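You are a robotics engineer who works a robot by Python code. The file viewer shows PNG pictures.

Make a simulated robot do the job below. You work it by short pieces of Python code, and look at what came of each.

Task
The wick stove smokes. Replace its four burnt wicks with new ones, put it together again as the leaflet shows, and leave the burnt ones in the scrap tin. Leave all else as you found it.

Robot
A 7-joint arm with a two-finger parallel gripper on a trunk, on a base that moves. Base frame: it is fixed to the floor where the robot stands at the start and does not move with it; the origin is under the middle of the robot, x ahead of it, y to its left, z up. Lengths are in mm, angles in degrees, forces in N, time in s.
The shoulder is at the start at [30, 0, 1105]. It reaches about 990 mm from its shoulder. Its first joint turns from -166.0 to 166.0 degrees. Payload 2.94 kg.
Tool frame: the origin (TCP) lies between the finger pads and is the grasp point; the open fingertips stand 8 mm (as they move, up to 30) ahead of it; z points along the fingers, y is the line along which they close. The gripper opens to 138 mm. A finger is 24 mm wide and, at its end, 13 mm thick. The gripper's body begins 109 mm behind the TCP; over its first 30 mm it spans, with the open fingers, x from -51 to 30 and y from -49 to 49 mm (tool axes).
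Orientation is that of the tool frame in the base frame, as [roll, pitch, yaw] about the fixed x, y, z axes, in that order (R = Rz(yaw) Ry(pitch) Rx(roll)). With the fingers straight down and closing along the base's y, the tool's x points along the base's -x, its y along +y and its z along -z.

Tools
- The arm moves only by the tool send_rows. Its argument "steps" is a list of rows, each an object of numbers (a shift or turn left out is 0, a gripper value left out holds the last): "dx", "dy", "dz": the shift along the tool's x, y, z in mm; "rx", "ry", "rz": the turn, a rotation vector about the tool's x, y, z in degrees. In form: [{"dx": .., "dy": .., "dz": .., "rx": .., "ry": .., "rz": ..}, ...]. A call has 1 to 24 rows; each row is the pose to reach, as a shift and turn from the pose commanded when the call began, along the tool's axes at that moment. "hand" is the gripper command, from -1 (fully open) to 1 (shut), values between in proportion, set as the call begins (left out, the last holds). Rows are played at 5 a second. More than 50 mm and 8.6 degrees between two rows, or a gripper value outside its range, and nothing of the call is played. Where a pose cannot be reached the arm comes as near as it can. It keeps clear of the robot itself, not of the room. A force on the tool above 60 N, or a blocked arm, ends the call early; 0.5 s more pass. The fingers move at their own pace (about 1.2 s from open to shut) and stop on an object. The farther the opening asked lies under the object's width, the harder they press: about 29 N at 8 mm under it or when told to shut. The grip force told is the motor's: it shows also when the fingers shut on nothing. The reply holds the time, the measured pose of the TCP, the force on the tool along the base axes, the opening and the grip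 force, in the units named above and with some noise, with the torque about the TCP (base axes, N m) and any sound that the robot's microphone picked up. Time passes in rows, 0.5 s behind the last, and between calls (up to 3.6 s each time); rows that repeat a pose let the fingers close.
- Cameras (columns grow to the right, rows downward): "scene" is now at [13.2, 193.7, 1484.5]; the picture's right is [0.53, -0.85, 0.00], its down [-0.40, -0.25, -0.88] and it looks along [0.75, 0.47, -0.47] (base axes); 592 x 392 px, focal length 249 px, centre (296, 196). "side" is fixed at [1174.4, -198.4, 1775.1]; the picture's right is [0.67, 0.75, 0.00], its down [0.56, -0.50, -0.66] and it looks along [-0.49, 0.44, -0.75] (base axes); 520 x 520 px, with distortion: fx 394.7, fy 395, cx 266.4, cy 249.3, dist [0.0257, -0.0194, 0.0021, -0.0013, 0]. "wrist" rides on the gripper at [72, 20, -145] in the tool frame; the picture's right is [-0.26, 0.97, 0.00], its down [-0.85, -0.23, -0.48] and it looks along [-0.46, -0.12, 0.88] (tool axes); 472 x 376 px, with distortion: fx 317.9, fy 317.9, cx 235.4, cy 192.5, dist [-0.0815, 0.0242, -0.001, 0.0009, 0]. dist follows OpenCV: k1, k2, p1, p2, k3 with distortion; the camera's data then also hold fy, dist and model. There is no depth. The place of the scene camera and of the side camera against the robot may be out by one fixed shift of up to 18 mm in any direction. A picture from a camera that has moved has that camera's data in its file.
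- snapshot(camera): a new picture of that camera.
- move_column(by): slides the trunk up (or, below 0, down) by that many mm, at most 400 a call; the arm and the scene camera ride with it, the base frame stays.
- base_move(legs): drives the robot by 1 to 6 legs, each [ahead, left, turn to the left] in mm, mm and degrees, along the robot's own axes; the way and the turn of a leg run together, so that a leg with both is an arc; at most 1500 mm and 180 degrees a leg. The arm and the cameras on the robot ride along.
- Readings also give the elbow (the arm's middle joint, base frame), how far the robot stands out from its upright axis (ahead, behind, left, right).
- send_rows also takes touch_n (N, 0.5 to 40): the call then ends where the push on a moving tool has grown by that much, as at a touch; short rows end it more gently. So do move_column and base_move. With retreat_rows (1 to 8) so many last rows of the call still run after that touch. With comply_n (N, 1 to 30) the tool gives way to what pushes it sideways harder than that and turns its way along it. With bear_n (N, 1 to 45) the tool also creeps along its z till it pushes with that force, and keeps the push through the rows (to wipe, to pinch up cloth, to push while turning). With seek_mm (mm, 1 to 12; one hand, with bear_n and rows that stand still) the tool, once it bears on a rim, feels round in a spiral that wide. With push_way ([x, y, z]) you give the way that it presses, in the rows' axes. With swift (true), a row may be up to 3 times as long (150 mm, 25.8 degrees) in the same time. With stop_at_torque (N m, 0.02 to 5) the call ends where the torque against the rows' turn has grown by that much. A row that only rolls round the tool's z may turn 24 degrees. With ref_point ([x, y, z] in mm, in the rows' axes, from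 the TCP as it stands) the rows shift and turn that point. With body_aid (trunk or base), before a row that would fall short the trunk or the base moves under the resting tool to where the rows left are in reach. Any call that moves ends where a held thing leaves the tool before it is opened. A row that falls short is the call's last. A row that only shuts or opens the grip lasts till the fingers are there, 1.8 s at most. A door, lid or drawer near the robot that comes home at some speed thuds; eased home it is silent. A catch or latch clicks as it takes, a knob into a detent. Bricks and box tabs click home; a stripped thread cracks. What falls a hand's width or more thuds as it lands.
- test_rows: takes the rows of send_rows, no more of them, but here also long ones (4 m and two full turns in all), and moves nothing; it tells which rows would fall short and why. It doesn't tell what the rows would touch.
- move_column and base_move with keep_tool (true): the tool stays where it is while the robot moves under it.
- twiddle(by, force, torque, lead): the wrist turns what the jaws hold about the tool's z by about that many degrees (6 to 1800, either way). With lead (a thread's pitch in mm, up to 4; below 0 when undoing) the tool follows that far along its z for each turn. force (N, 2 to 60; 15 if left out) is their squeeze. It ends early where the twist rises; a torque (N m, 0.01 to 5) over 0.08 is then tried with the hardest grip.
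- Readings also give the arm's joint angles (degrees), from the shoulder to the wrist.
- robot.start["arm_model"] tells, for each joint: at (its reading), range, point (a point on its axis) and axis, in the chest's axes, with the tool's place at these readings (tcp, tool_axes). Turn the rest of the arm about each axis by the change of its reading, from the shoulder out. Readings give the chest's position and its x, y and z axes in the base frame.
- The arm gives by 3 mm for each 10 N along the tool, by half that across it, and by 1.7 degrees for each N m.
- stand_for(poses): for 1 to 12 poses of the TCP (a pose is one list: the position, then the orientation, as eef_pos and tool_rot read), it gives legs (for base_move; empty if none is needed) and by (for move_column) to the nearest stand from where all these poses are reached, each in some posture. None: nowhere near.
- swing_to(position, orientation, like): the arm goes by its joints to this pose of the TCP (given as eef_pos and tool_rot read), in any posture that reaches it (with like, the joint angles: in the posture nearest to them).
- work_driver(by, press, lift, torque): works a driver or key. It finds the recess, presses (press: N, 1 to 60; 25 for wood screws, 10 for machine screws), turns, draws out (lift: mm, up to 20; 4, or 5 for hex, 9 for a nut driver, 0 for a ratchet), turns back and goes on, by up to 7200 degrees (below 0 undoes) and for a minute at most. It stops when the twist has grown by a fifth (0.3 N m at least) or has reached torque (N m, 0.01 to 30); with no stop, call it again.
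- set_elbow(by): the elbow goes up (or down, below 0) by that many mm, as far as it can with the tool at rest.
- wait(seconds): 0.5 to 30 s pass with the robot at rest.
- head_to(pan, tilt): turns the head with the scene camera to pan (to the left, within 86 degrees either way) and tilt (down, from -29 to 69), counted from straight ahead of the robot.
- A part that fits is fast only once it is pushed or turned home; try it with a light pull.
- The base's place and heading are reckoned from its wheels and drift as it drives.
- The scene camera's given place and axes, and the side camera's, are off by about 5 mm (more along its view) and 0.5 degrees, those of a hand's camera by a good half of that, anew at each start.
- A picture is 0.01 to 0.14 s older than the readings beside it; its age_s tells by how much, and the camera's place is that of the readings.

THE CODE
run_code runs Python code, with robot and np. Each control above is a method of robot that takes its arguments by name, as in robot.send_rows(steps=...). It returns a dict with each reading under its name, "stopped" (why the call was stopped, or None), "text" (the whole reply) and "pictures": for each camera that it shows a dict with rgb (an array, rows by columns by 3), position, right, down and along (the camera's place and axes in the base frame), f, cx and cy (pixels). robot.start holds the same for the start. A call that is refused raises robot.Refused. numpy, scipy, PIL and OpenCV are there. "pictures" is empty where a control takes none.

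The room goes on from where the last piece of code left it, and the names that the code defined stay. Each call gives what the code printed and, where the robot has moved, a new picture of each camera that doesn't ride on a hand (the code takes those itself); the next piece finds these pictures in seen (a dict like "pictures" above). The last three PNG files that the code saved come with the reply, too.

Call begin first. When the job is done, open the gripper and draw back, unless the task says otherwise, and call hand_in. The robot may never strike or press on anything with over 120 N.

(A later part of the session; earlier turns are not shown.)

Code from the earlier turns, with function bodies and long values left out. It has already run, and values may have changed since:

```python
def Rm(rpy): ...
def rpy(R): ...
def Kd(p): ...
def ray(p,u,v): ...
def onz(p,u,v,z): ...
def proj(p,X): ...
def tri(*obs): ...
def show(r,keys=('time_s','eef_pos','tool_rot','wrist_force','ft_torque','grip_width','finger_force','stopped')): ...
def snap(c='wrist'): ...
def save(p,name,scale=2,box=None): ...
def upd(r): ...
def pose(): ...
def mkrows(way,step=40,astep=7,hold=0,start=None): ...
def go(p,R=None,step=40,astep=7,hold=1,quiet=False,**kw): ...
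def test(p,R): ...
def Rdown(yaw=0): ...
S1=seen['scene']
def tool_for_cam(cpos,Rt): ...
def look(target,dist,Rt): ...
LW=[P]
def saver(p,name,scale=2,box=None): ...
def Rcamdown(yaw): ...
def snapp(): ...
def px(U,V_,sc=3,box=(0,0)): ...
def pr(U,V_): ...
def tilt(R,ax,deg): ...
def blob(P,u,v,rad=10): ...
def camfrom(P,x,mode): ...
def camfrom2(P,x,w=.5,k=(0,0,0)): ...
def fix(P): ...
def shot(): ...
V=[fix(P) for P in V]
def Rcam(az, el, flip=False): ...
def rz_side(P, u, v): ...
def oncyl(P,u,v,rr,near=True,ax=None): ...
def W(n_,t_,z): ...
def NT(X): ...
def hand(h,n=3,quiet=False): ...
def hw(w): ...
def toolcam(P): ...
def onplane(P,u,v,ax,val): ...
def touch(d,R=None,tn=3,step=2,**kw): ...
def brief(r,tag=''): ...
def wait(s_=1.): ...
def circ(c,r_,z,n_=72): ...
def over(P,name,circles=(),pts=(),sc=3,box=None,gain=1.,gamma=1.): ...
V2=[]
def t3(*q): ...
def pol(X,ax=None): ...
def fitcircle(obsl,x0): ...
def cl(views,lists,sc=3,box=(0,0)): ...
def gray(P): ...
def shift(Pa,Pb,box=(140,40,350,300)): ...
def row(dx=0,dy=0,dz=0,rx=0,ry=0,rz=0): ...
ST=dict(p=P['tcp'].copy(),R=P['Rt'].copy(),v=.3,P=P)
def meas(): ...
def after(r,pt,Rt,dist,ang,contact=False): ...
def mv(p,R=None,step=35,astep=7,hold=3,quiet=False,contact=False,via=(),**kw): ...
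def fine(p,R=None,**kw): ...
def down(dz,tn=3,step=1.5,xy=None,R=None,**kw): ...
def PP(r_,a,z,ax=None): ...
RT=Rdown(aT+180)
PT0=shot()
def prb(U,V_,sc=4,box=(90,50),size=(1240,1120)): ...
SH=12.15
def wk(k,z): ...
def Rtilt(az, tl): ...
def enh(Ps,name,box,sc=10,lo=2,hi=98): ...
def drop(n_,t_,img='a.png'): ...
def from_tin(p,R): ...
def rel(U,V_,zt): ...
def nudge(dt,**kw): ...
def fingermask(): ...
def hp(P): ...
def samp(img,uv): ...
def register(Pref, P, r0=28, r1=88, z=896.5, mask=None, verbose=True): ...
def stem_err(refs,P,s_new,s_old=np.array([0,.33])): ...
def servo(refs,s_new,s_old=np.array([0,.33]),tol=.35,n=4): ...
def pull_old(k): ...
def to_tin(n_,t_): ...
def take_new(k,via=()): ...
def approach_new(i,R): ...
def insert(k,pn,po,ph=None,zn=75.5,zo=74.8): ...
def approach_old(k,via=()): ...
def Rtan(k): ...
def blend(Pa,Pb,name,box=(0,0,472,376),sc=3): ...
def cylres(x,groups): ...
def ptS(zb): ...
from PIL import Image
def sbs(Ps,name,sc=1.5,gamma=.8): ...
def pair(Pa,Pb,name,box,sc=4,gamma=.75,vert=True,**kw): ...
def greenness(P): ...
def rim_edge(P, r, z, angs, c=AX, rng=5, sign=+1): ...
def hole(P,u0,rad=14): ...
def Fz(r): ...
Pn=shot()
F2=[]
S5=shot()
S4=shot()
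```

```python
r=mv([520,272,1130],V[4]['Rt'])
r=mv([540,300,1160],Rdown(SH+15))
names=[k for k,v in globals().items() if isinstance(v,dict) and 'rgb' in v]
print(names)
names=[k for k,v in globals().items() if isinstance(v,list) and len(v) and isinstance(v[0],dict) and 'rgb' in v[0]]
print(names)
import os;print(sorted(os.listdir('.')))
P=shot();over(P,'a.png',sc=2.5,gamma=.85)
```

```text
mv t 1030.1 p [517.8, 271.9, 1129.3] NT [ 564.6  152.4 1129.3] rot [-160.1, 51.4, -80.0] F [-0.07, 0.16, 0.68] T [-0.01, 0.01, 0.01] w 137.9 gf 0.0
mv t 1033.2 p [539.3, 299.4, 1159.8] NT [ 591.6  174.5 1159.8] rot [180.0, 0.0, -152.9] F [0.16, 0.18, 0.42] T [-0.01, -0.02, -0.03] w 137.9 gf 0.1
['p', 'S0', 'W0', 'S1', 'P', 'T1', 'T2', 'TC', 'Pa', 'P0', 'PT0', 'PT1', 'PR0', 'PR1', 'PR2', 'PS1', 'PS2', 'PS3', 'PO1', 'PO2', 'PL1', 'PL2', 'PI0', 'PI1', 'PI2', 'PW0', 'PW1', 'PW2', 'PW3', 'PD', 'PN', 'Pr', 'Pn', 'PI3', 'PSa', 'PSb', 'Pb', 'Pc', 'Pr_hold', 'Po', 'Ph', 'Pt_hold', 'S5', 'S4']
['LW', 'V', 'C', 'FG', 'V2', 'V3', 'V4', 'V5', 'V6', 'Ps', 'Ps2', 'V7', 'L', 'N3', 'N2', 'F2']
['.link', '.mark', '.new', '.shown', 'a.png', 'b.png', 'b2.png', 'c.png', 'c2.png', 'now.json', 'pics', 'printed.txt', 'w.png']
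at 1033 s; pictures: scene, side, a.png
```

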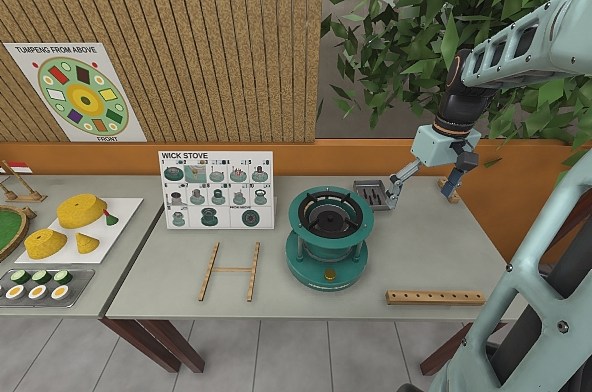

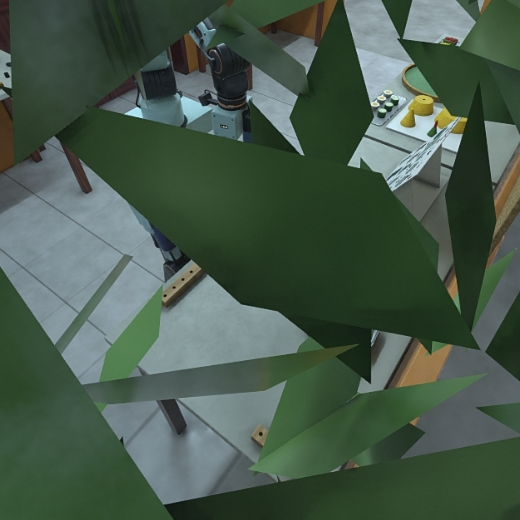

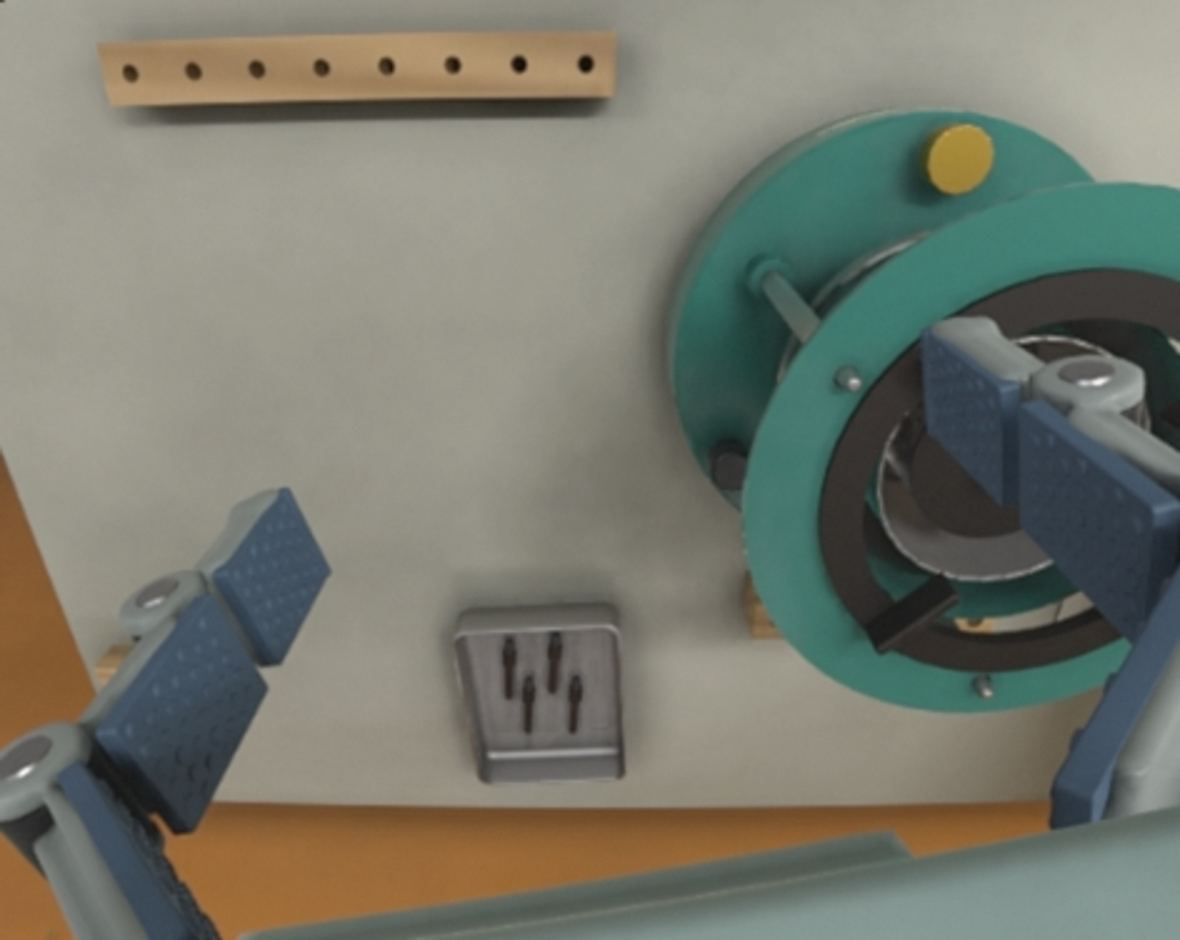

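```python
print(len(LW),[ (P['rgb'].shape, P['position']) for P in LW])
ims=[over(P,None,sc=2,gamma=1.).rotate(180) for P in LW[:4]]
w,h=ims[0].size
im=Image.new('RGB',(w*2,h*((len(ims)+1)//2)))
for i,q in enumerate(ims): im.paste(q,(w*(i%2),h*(i//2)))
im.save('a.png')
for k in ('S0','S1'): print(k,globals()[k]['position'],globals()[k]['along'],globals()[k]['rgb'].shape)
Sn=seen['scene'];print(Sn['position'],Sn['along'])
ims=[Image.fromarray(P['rgb']).resize((1184,784),Image.BICUBIC) for P in (S1,Sn)]
im=Image.new('RGB',(1184,1568));im.paste(ims[0],(0,0));im.paste(ims[1],(0,784));im.save('b.png')
```

```text
4 [((376, 472, 3), array([ 386.7,  857. , 1091.9])), ((376, 472, 3), array([ 434. ,  925.8, 1081.5])), ((376, 472, 3), array([ 503.2,  789.6, 1072.4])), ((376, 472, 3), array([ 480.9,  765.6, 1022.6]))]
S0 [  13.2  193.7 1484.5] [ 0.75  0.47 -0.47] (392, 592, 3)
S1 [ -22.2  467.7 1558.6] [ 0.72  0.16 -0.67] (392, 592, 3)
[  46.7  483.  1558.2] [ 0.72  0.16 -0.67]
at 1033 s; pictures: a.png, b.png
```

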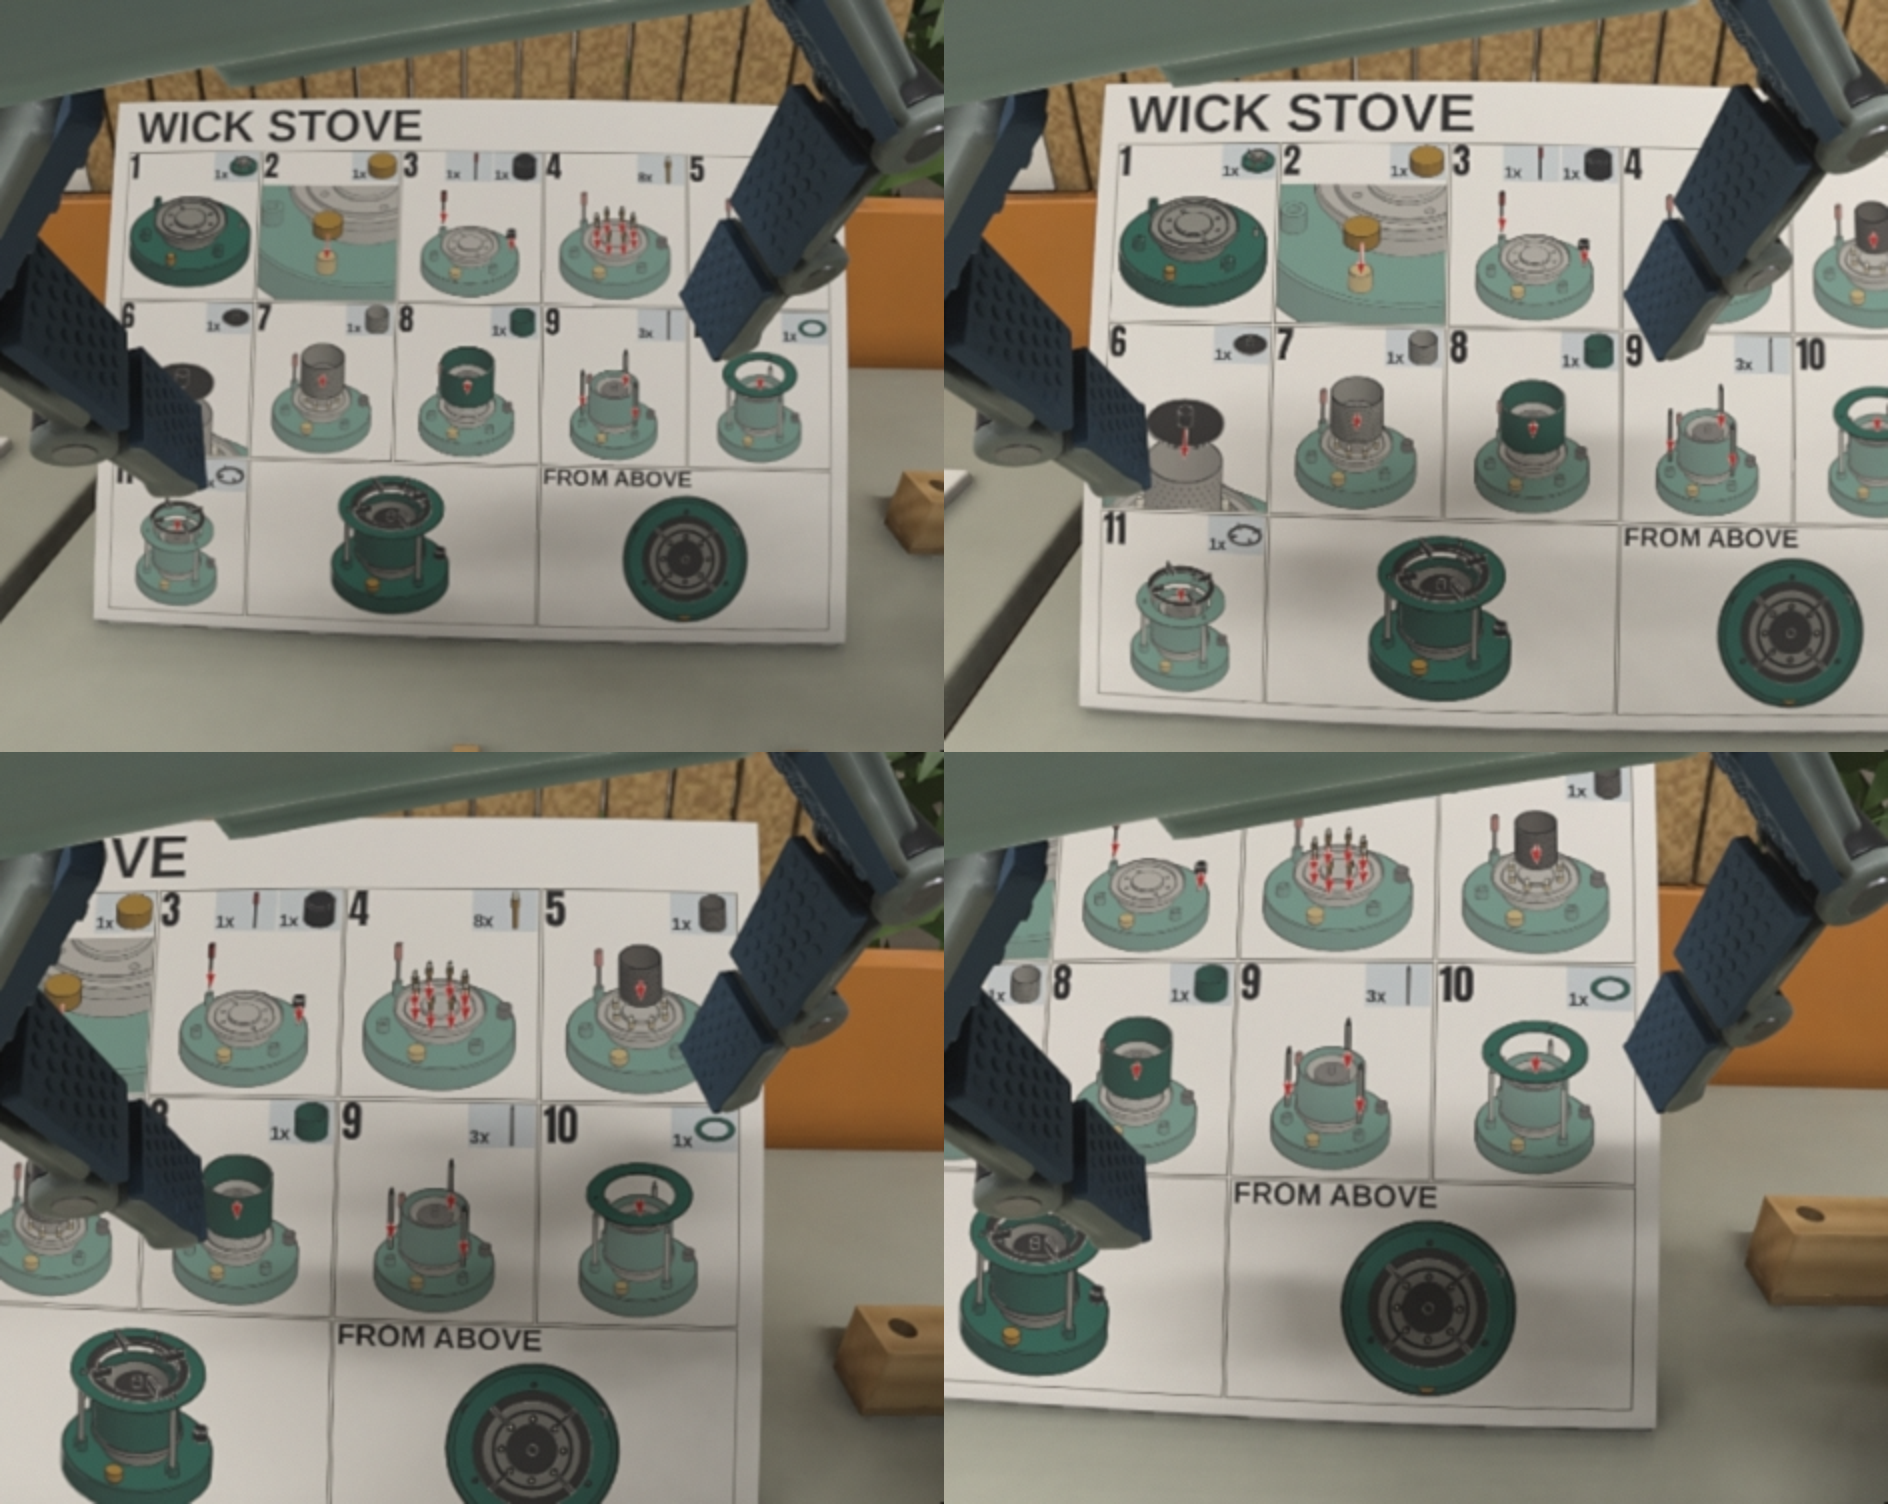

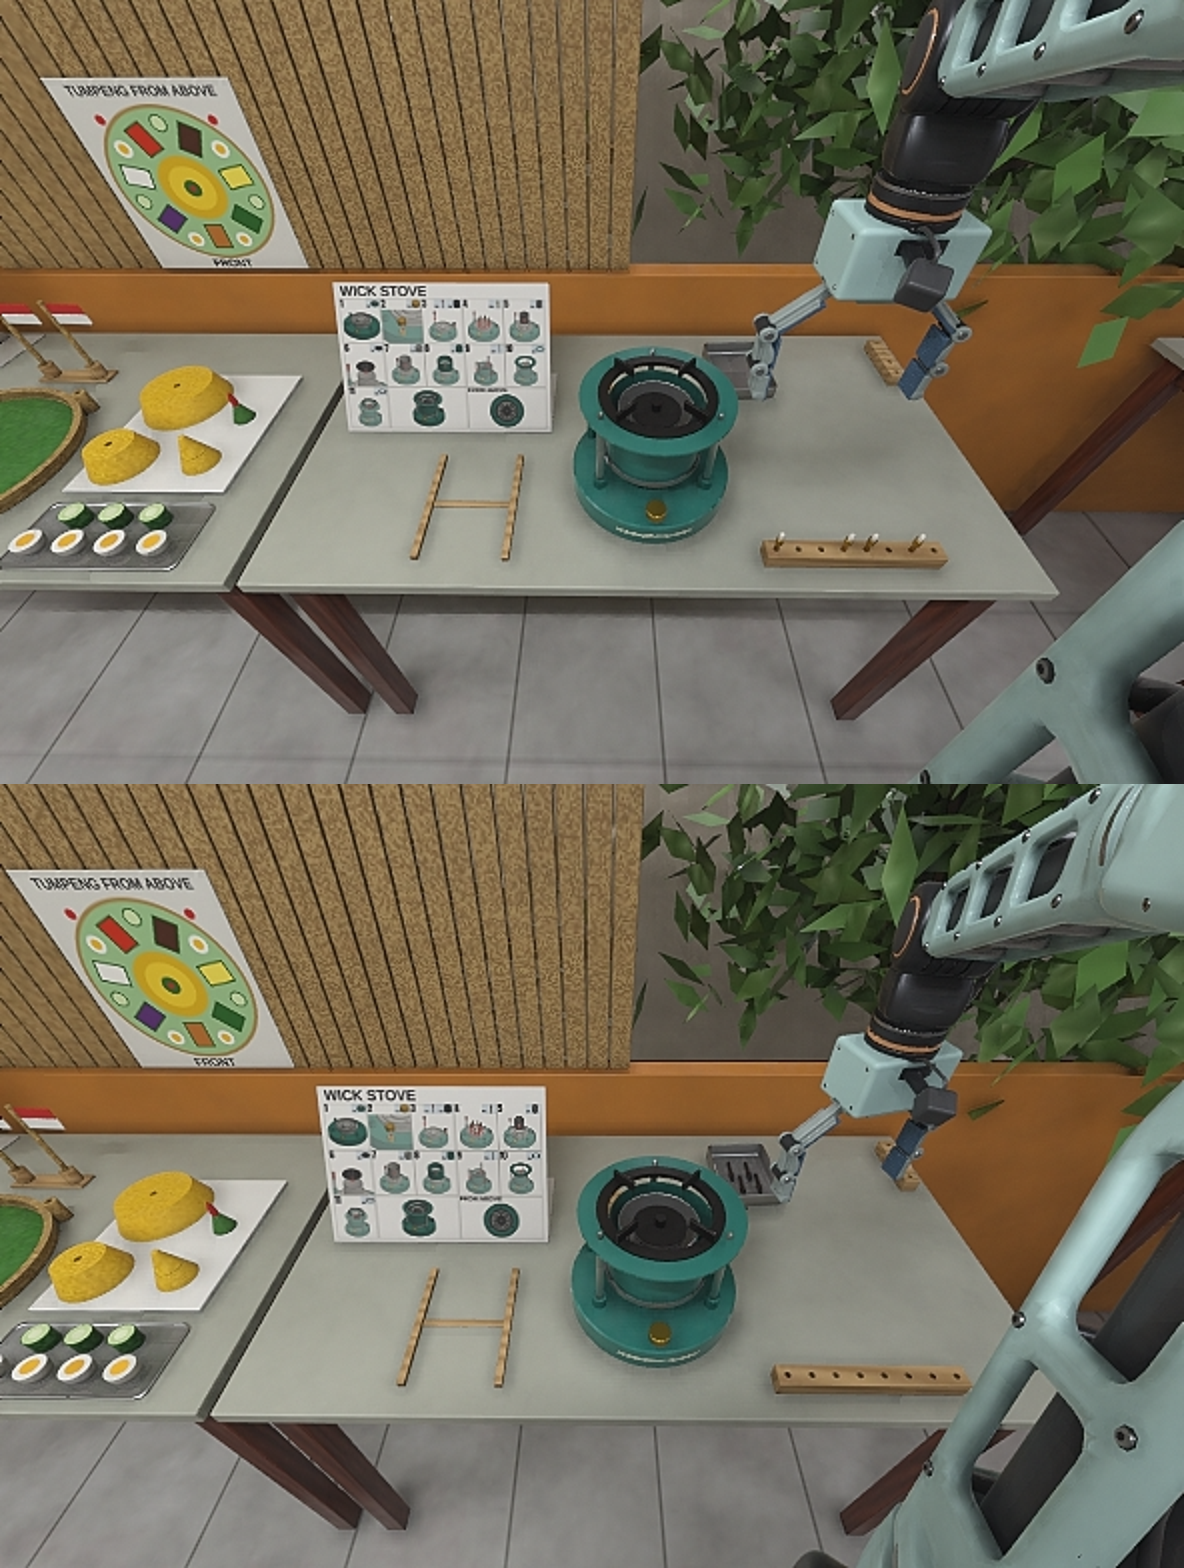

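```python
tgt=np.array([470,170,1230.])
print(test(tgt,ST['R'])['text'])
r=mv(tgt)
r=wait(2.0)
P=shot();over(P,'a.png',sc=2,gamma=.85)
```

```text
every row is in reach
every row is in reach
mv t 1034.9 p [471.2, 169.5, 1229.4] NT [ 496.8   62.6 1229.4] rot [180.0, 0.1, -152.9] F [-0.21, -0.17, 0.19] T [0.0, -0.02, -0.01] w 137.9 gf 0.1
wait t 1036.9 p [471.4, 169.9, 1229.2] NT [ 497.1   63.  1229.2] rot [-180.0, 0.1, -153.0] F [-0.09, -0.14, -0.15] T [-0.03, 0.05, 0.02] w 137.9 gf 0.0
at 1037 s; pictures: scene, side, a.png
```

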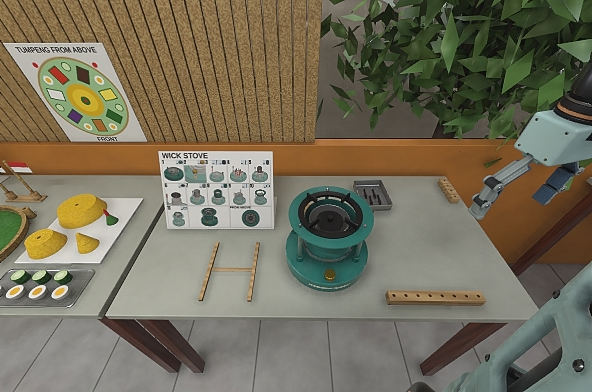

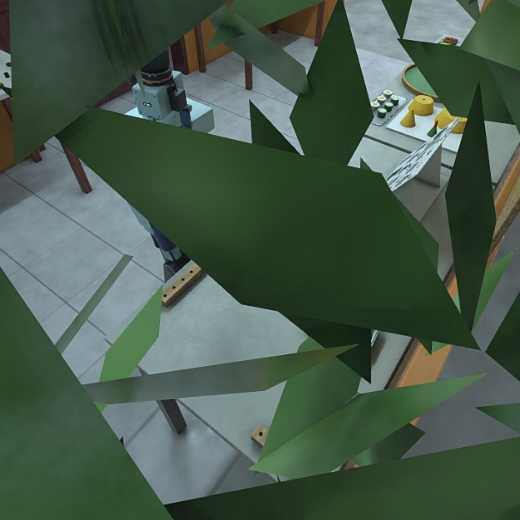

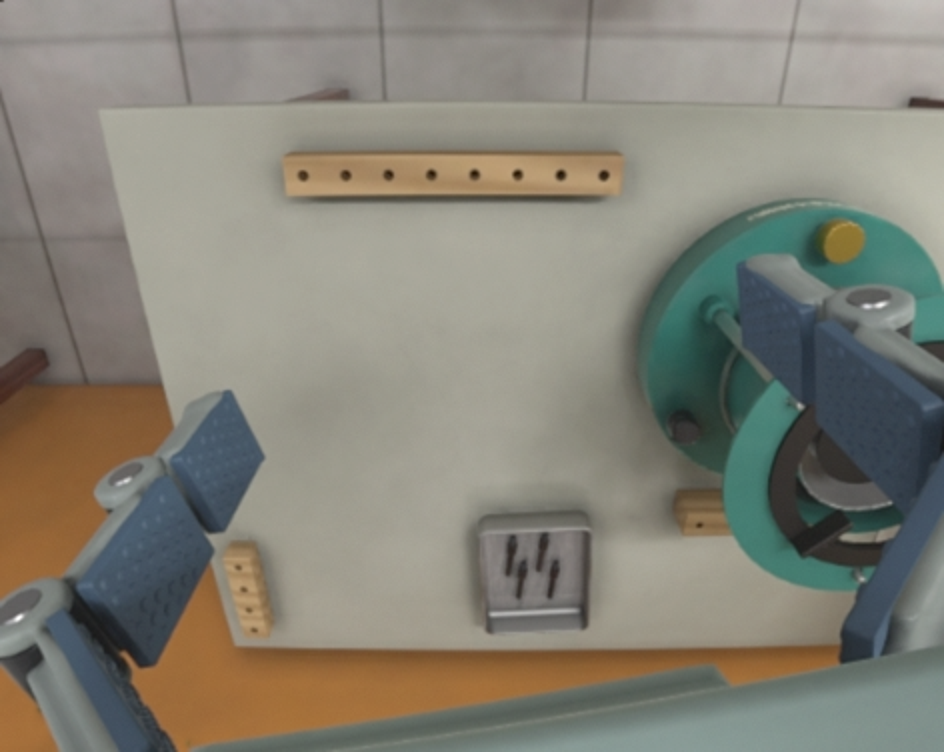

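Request:
hand_in()

```text
Handed in.
```

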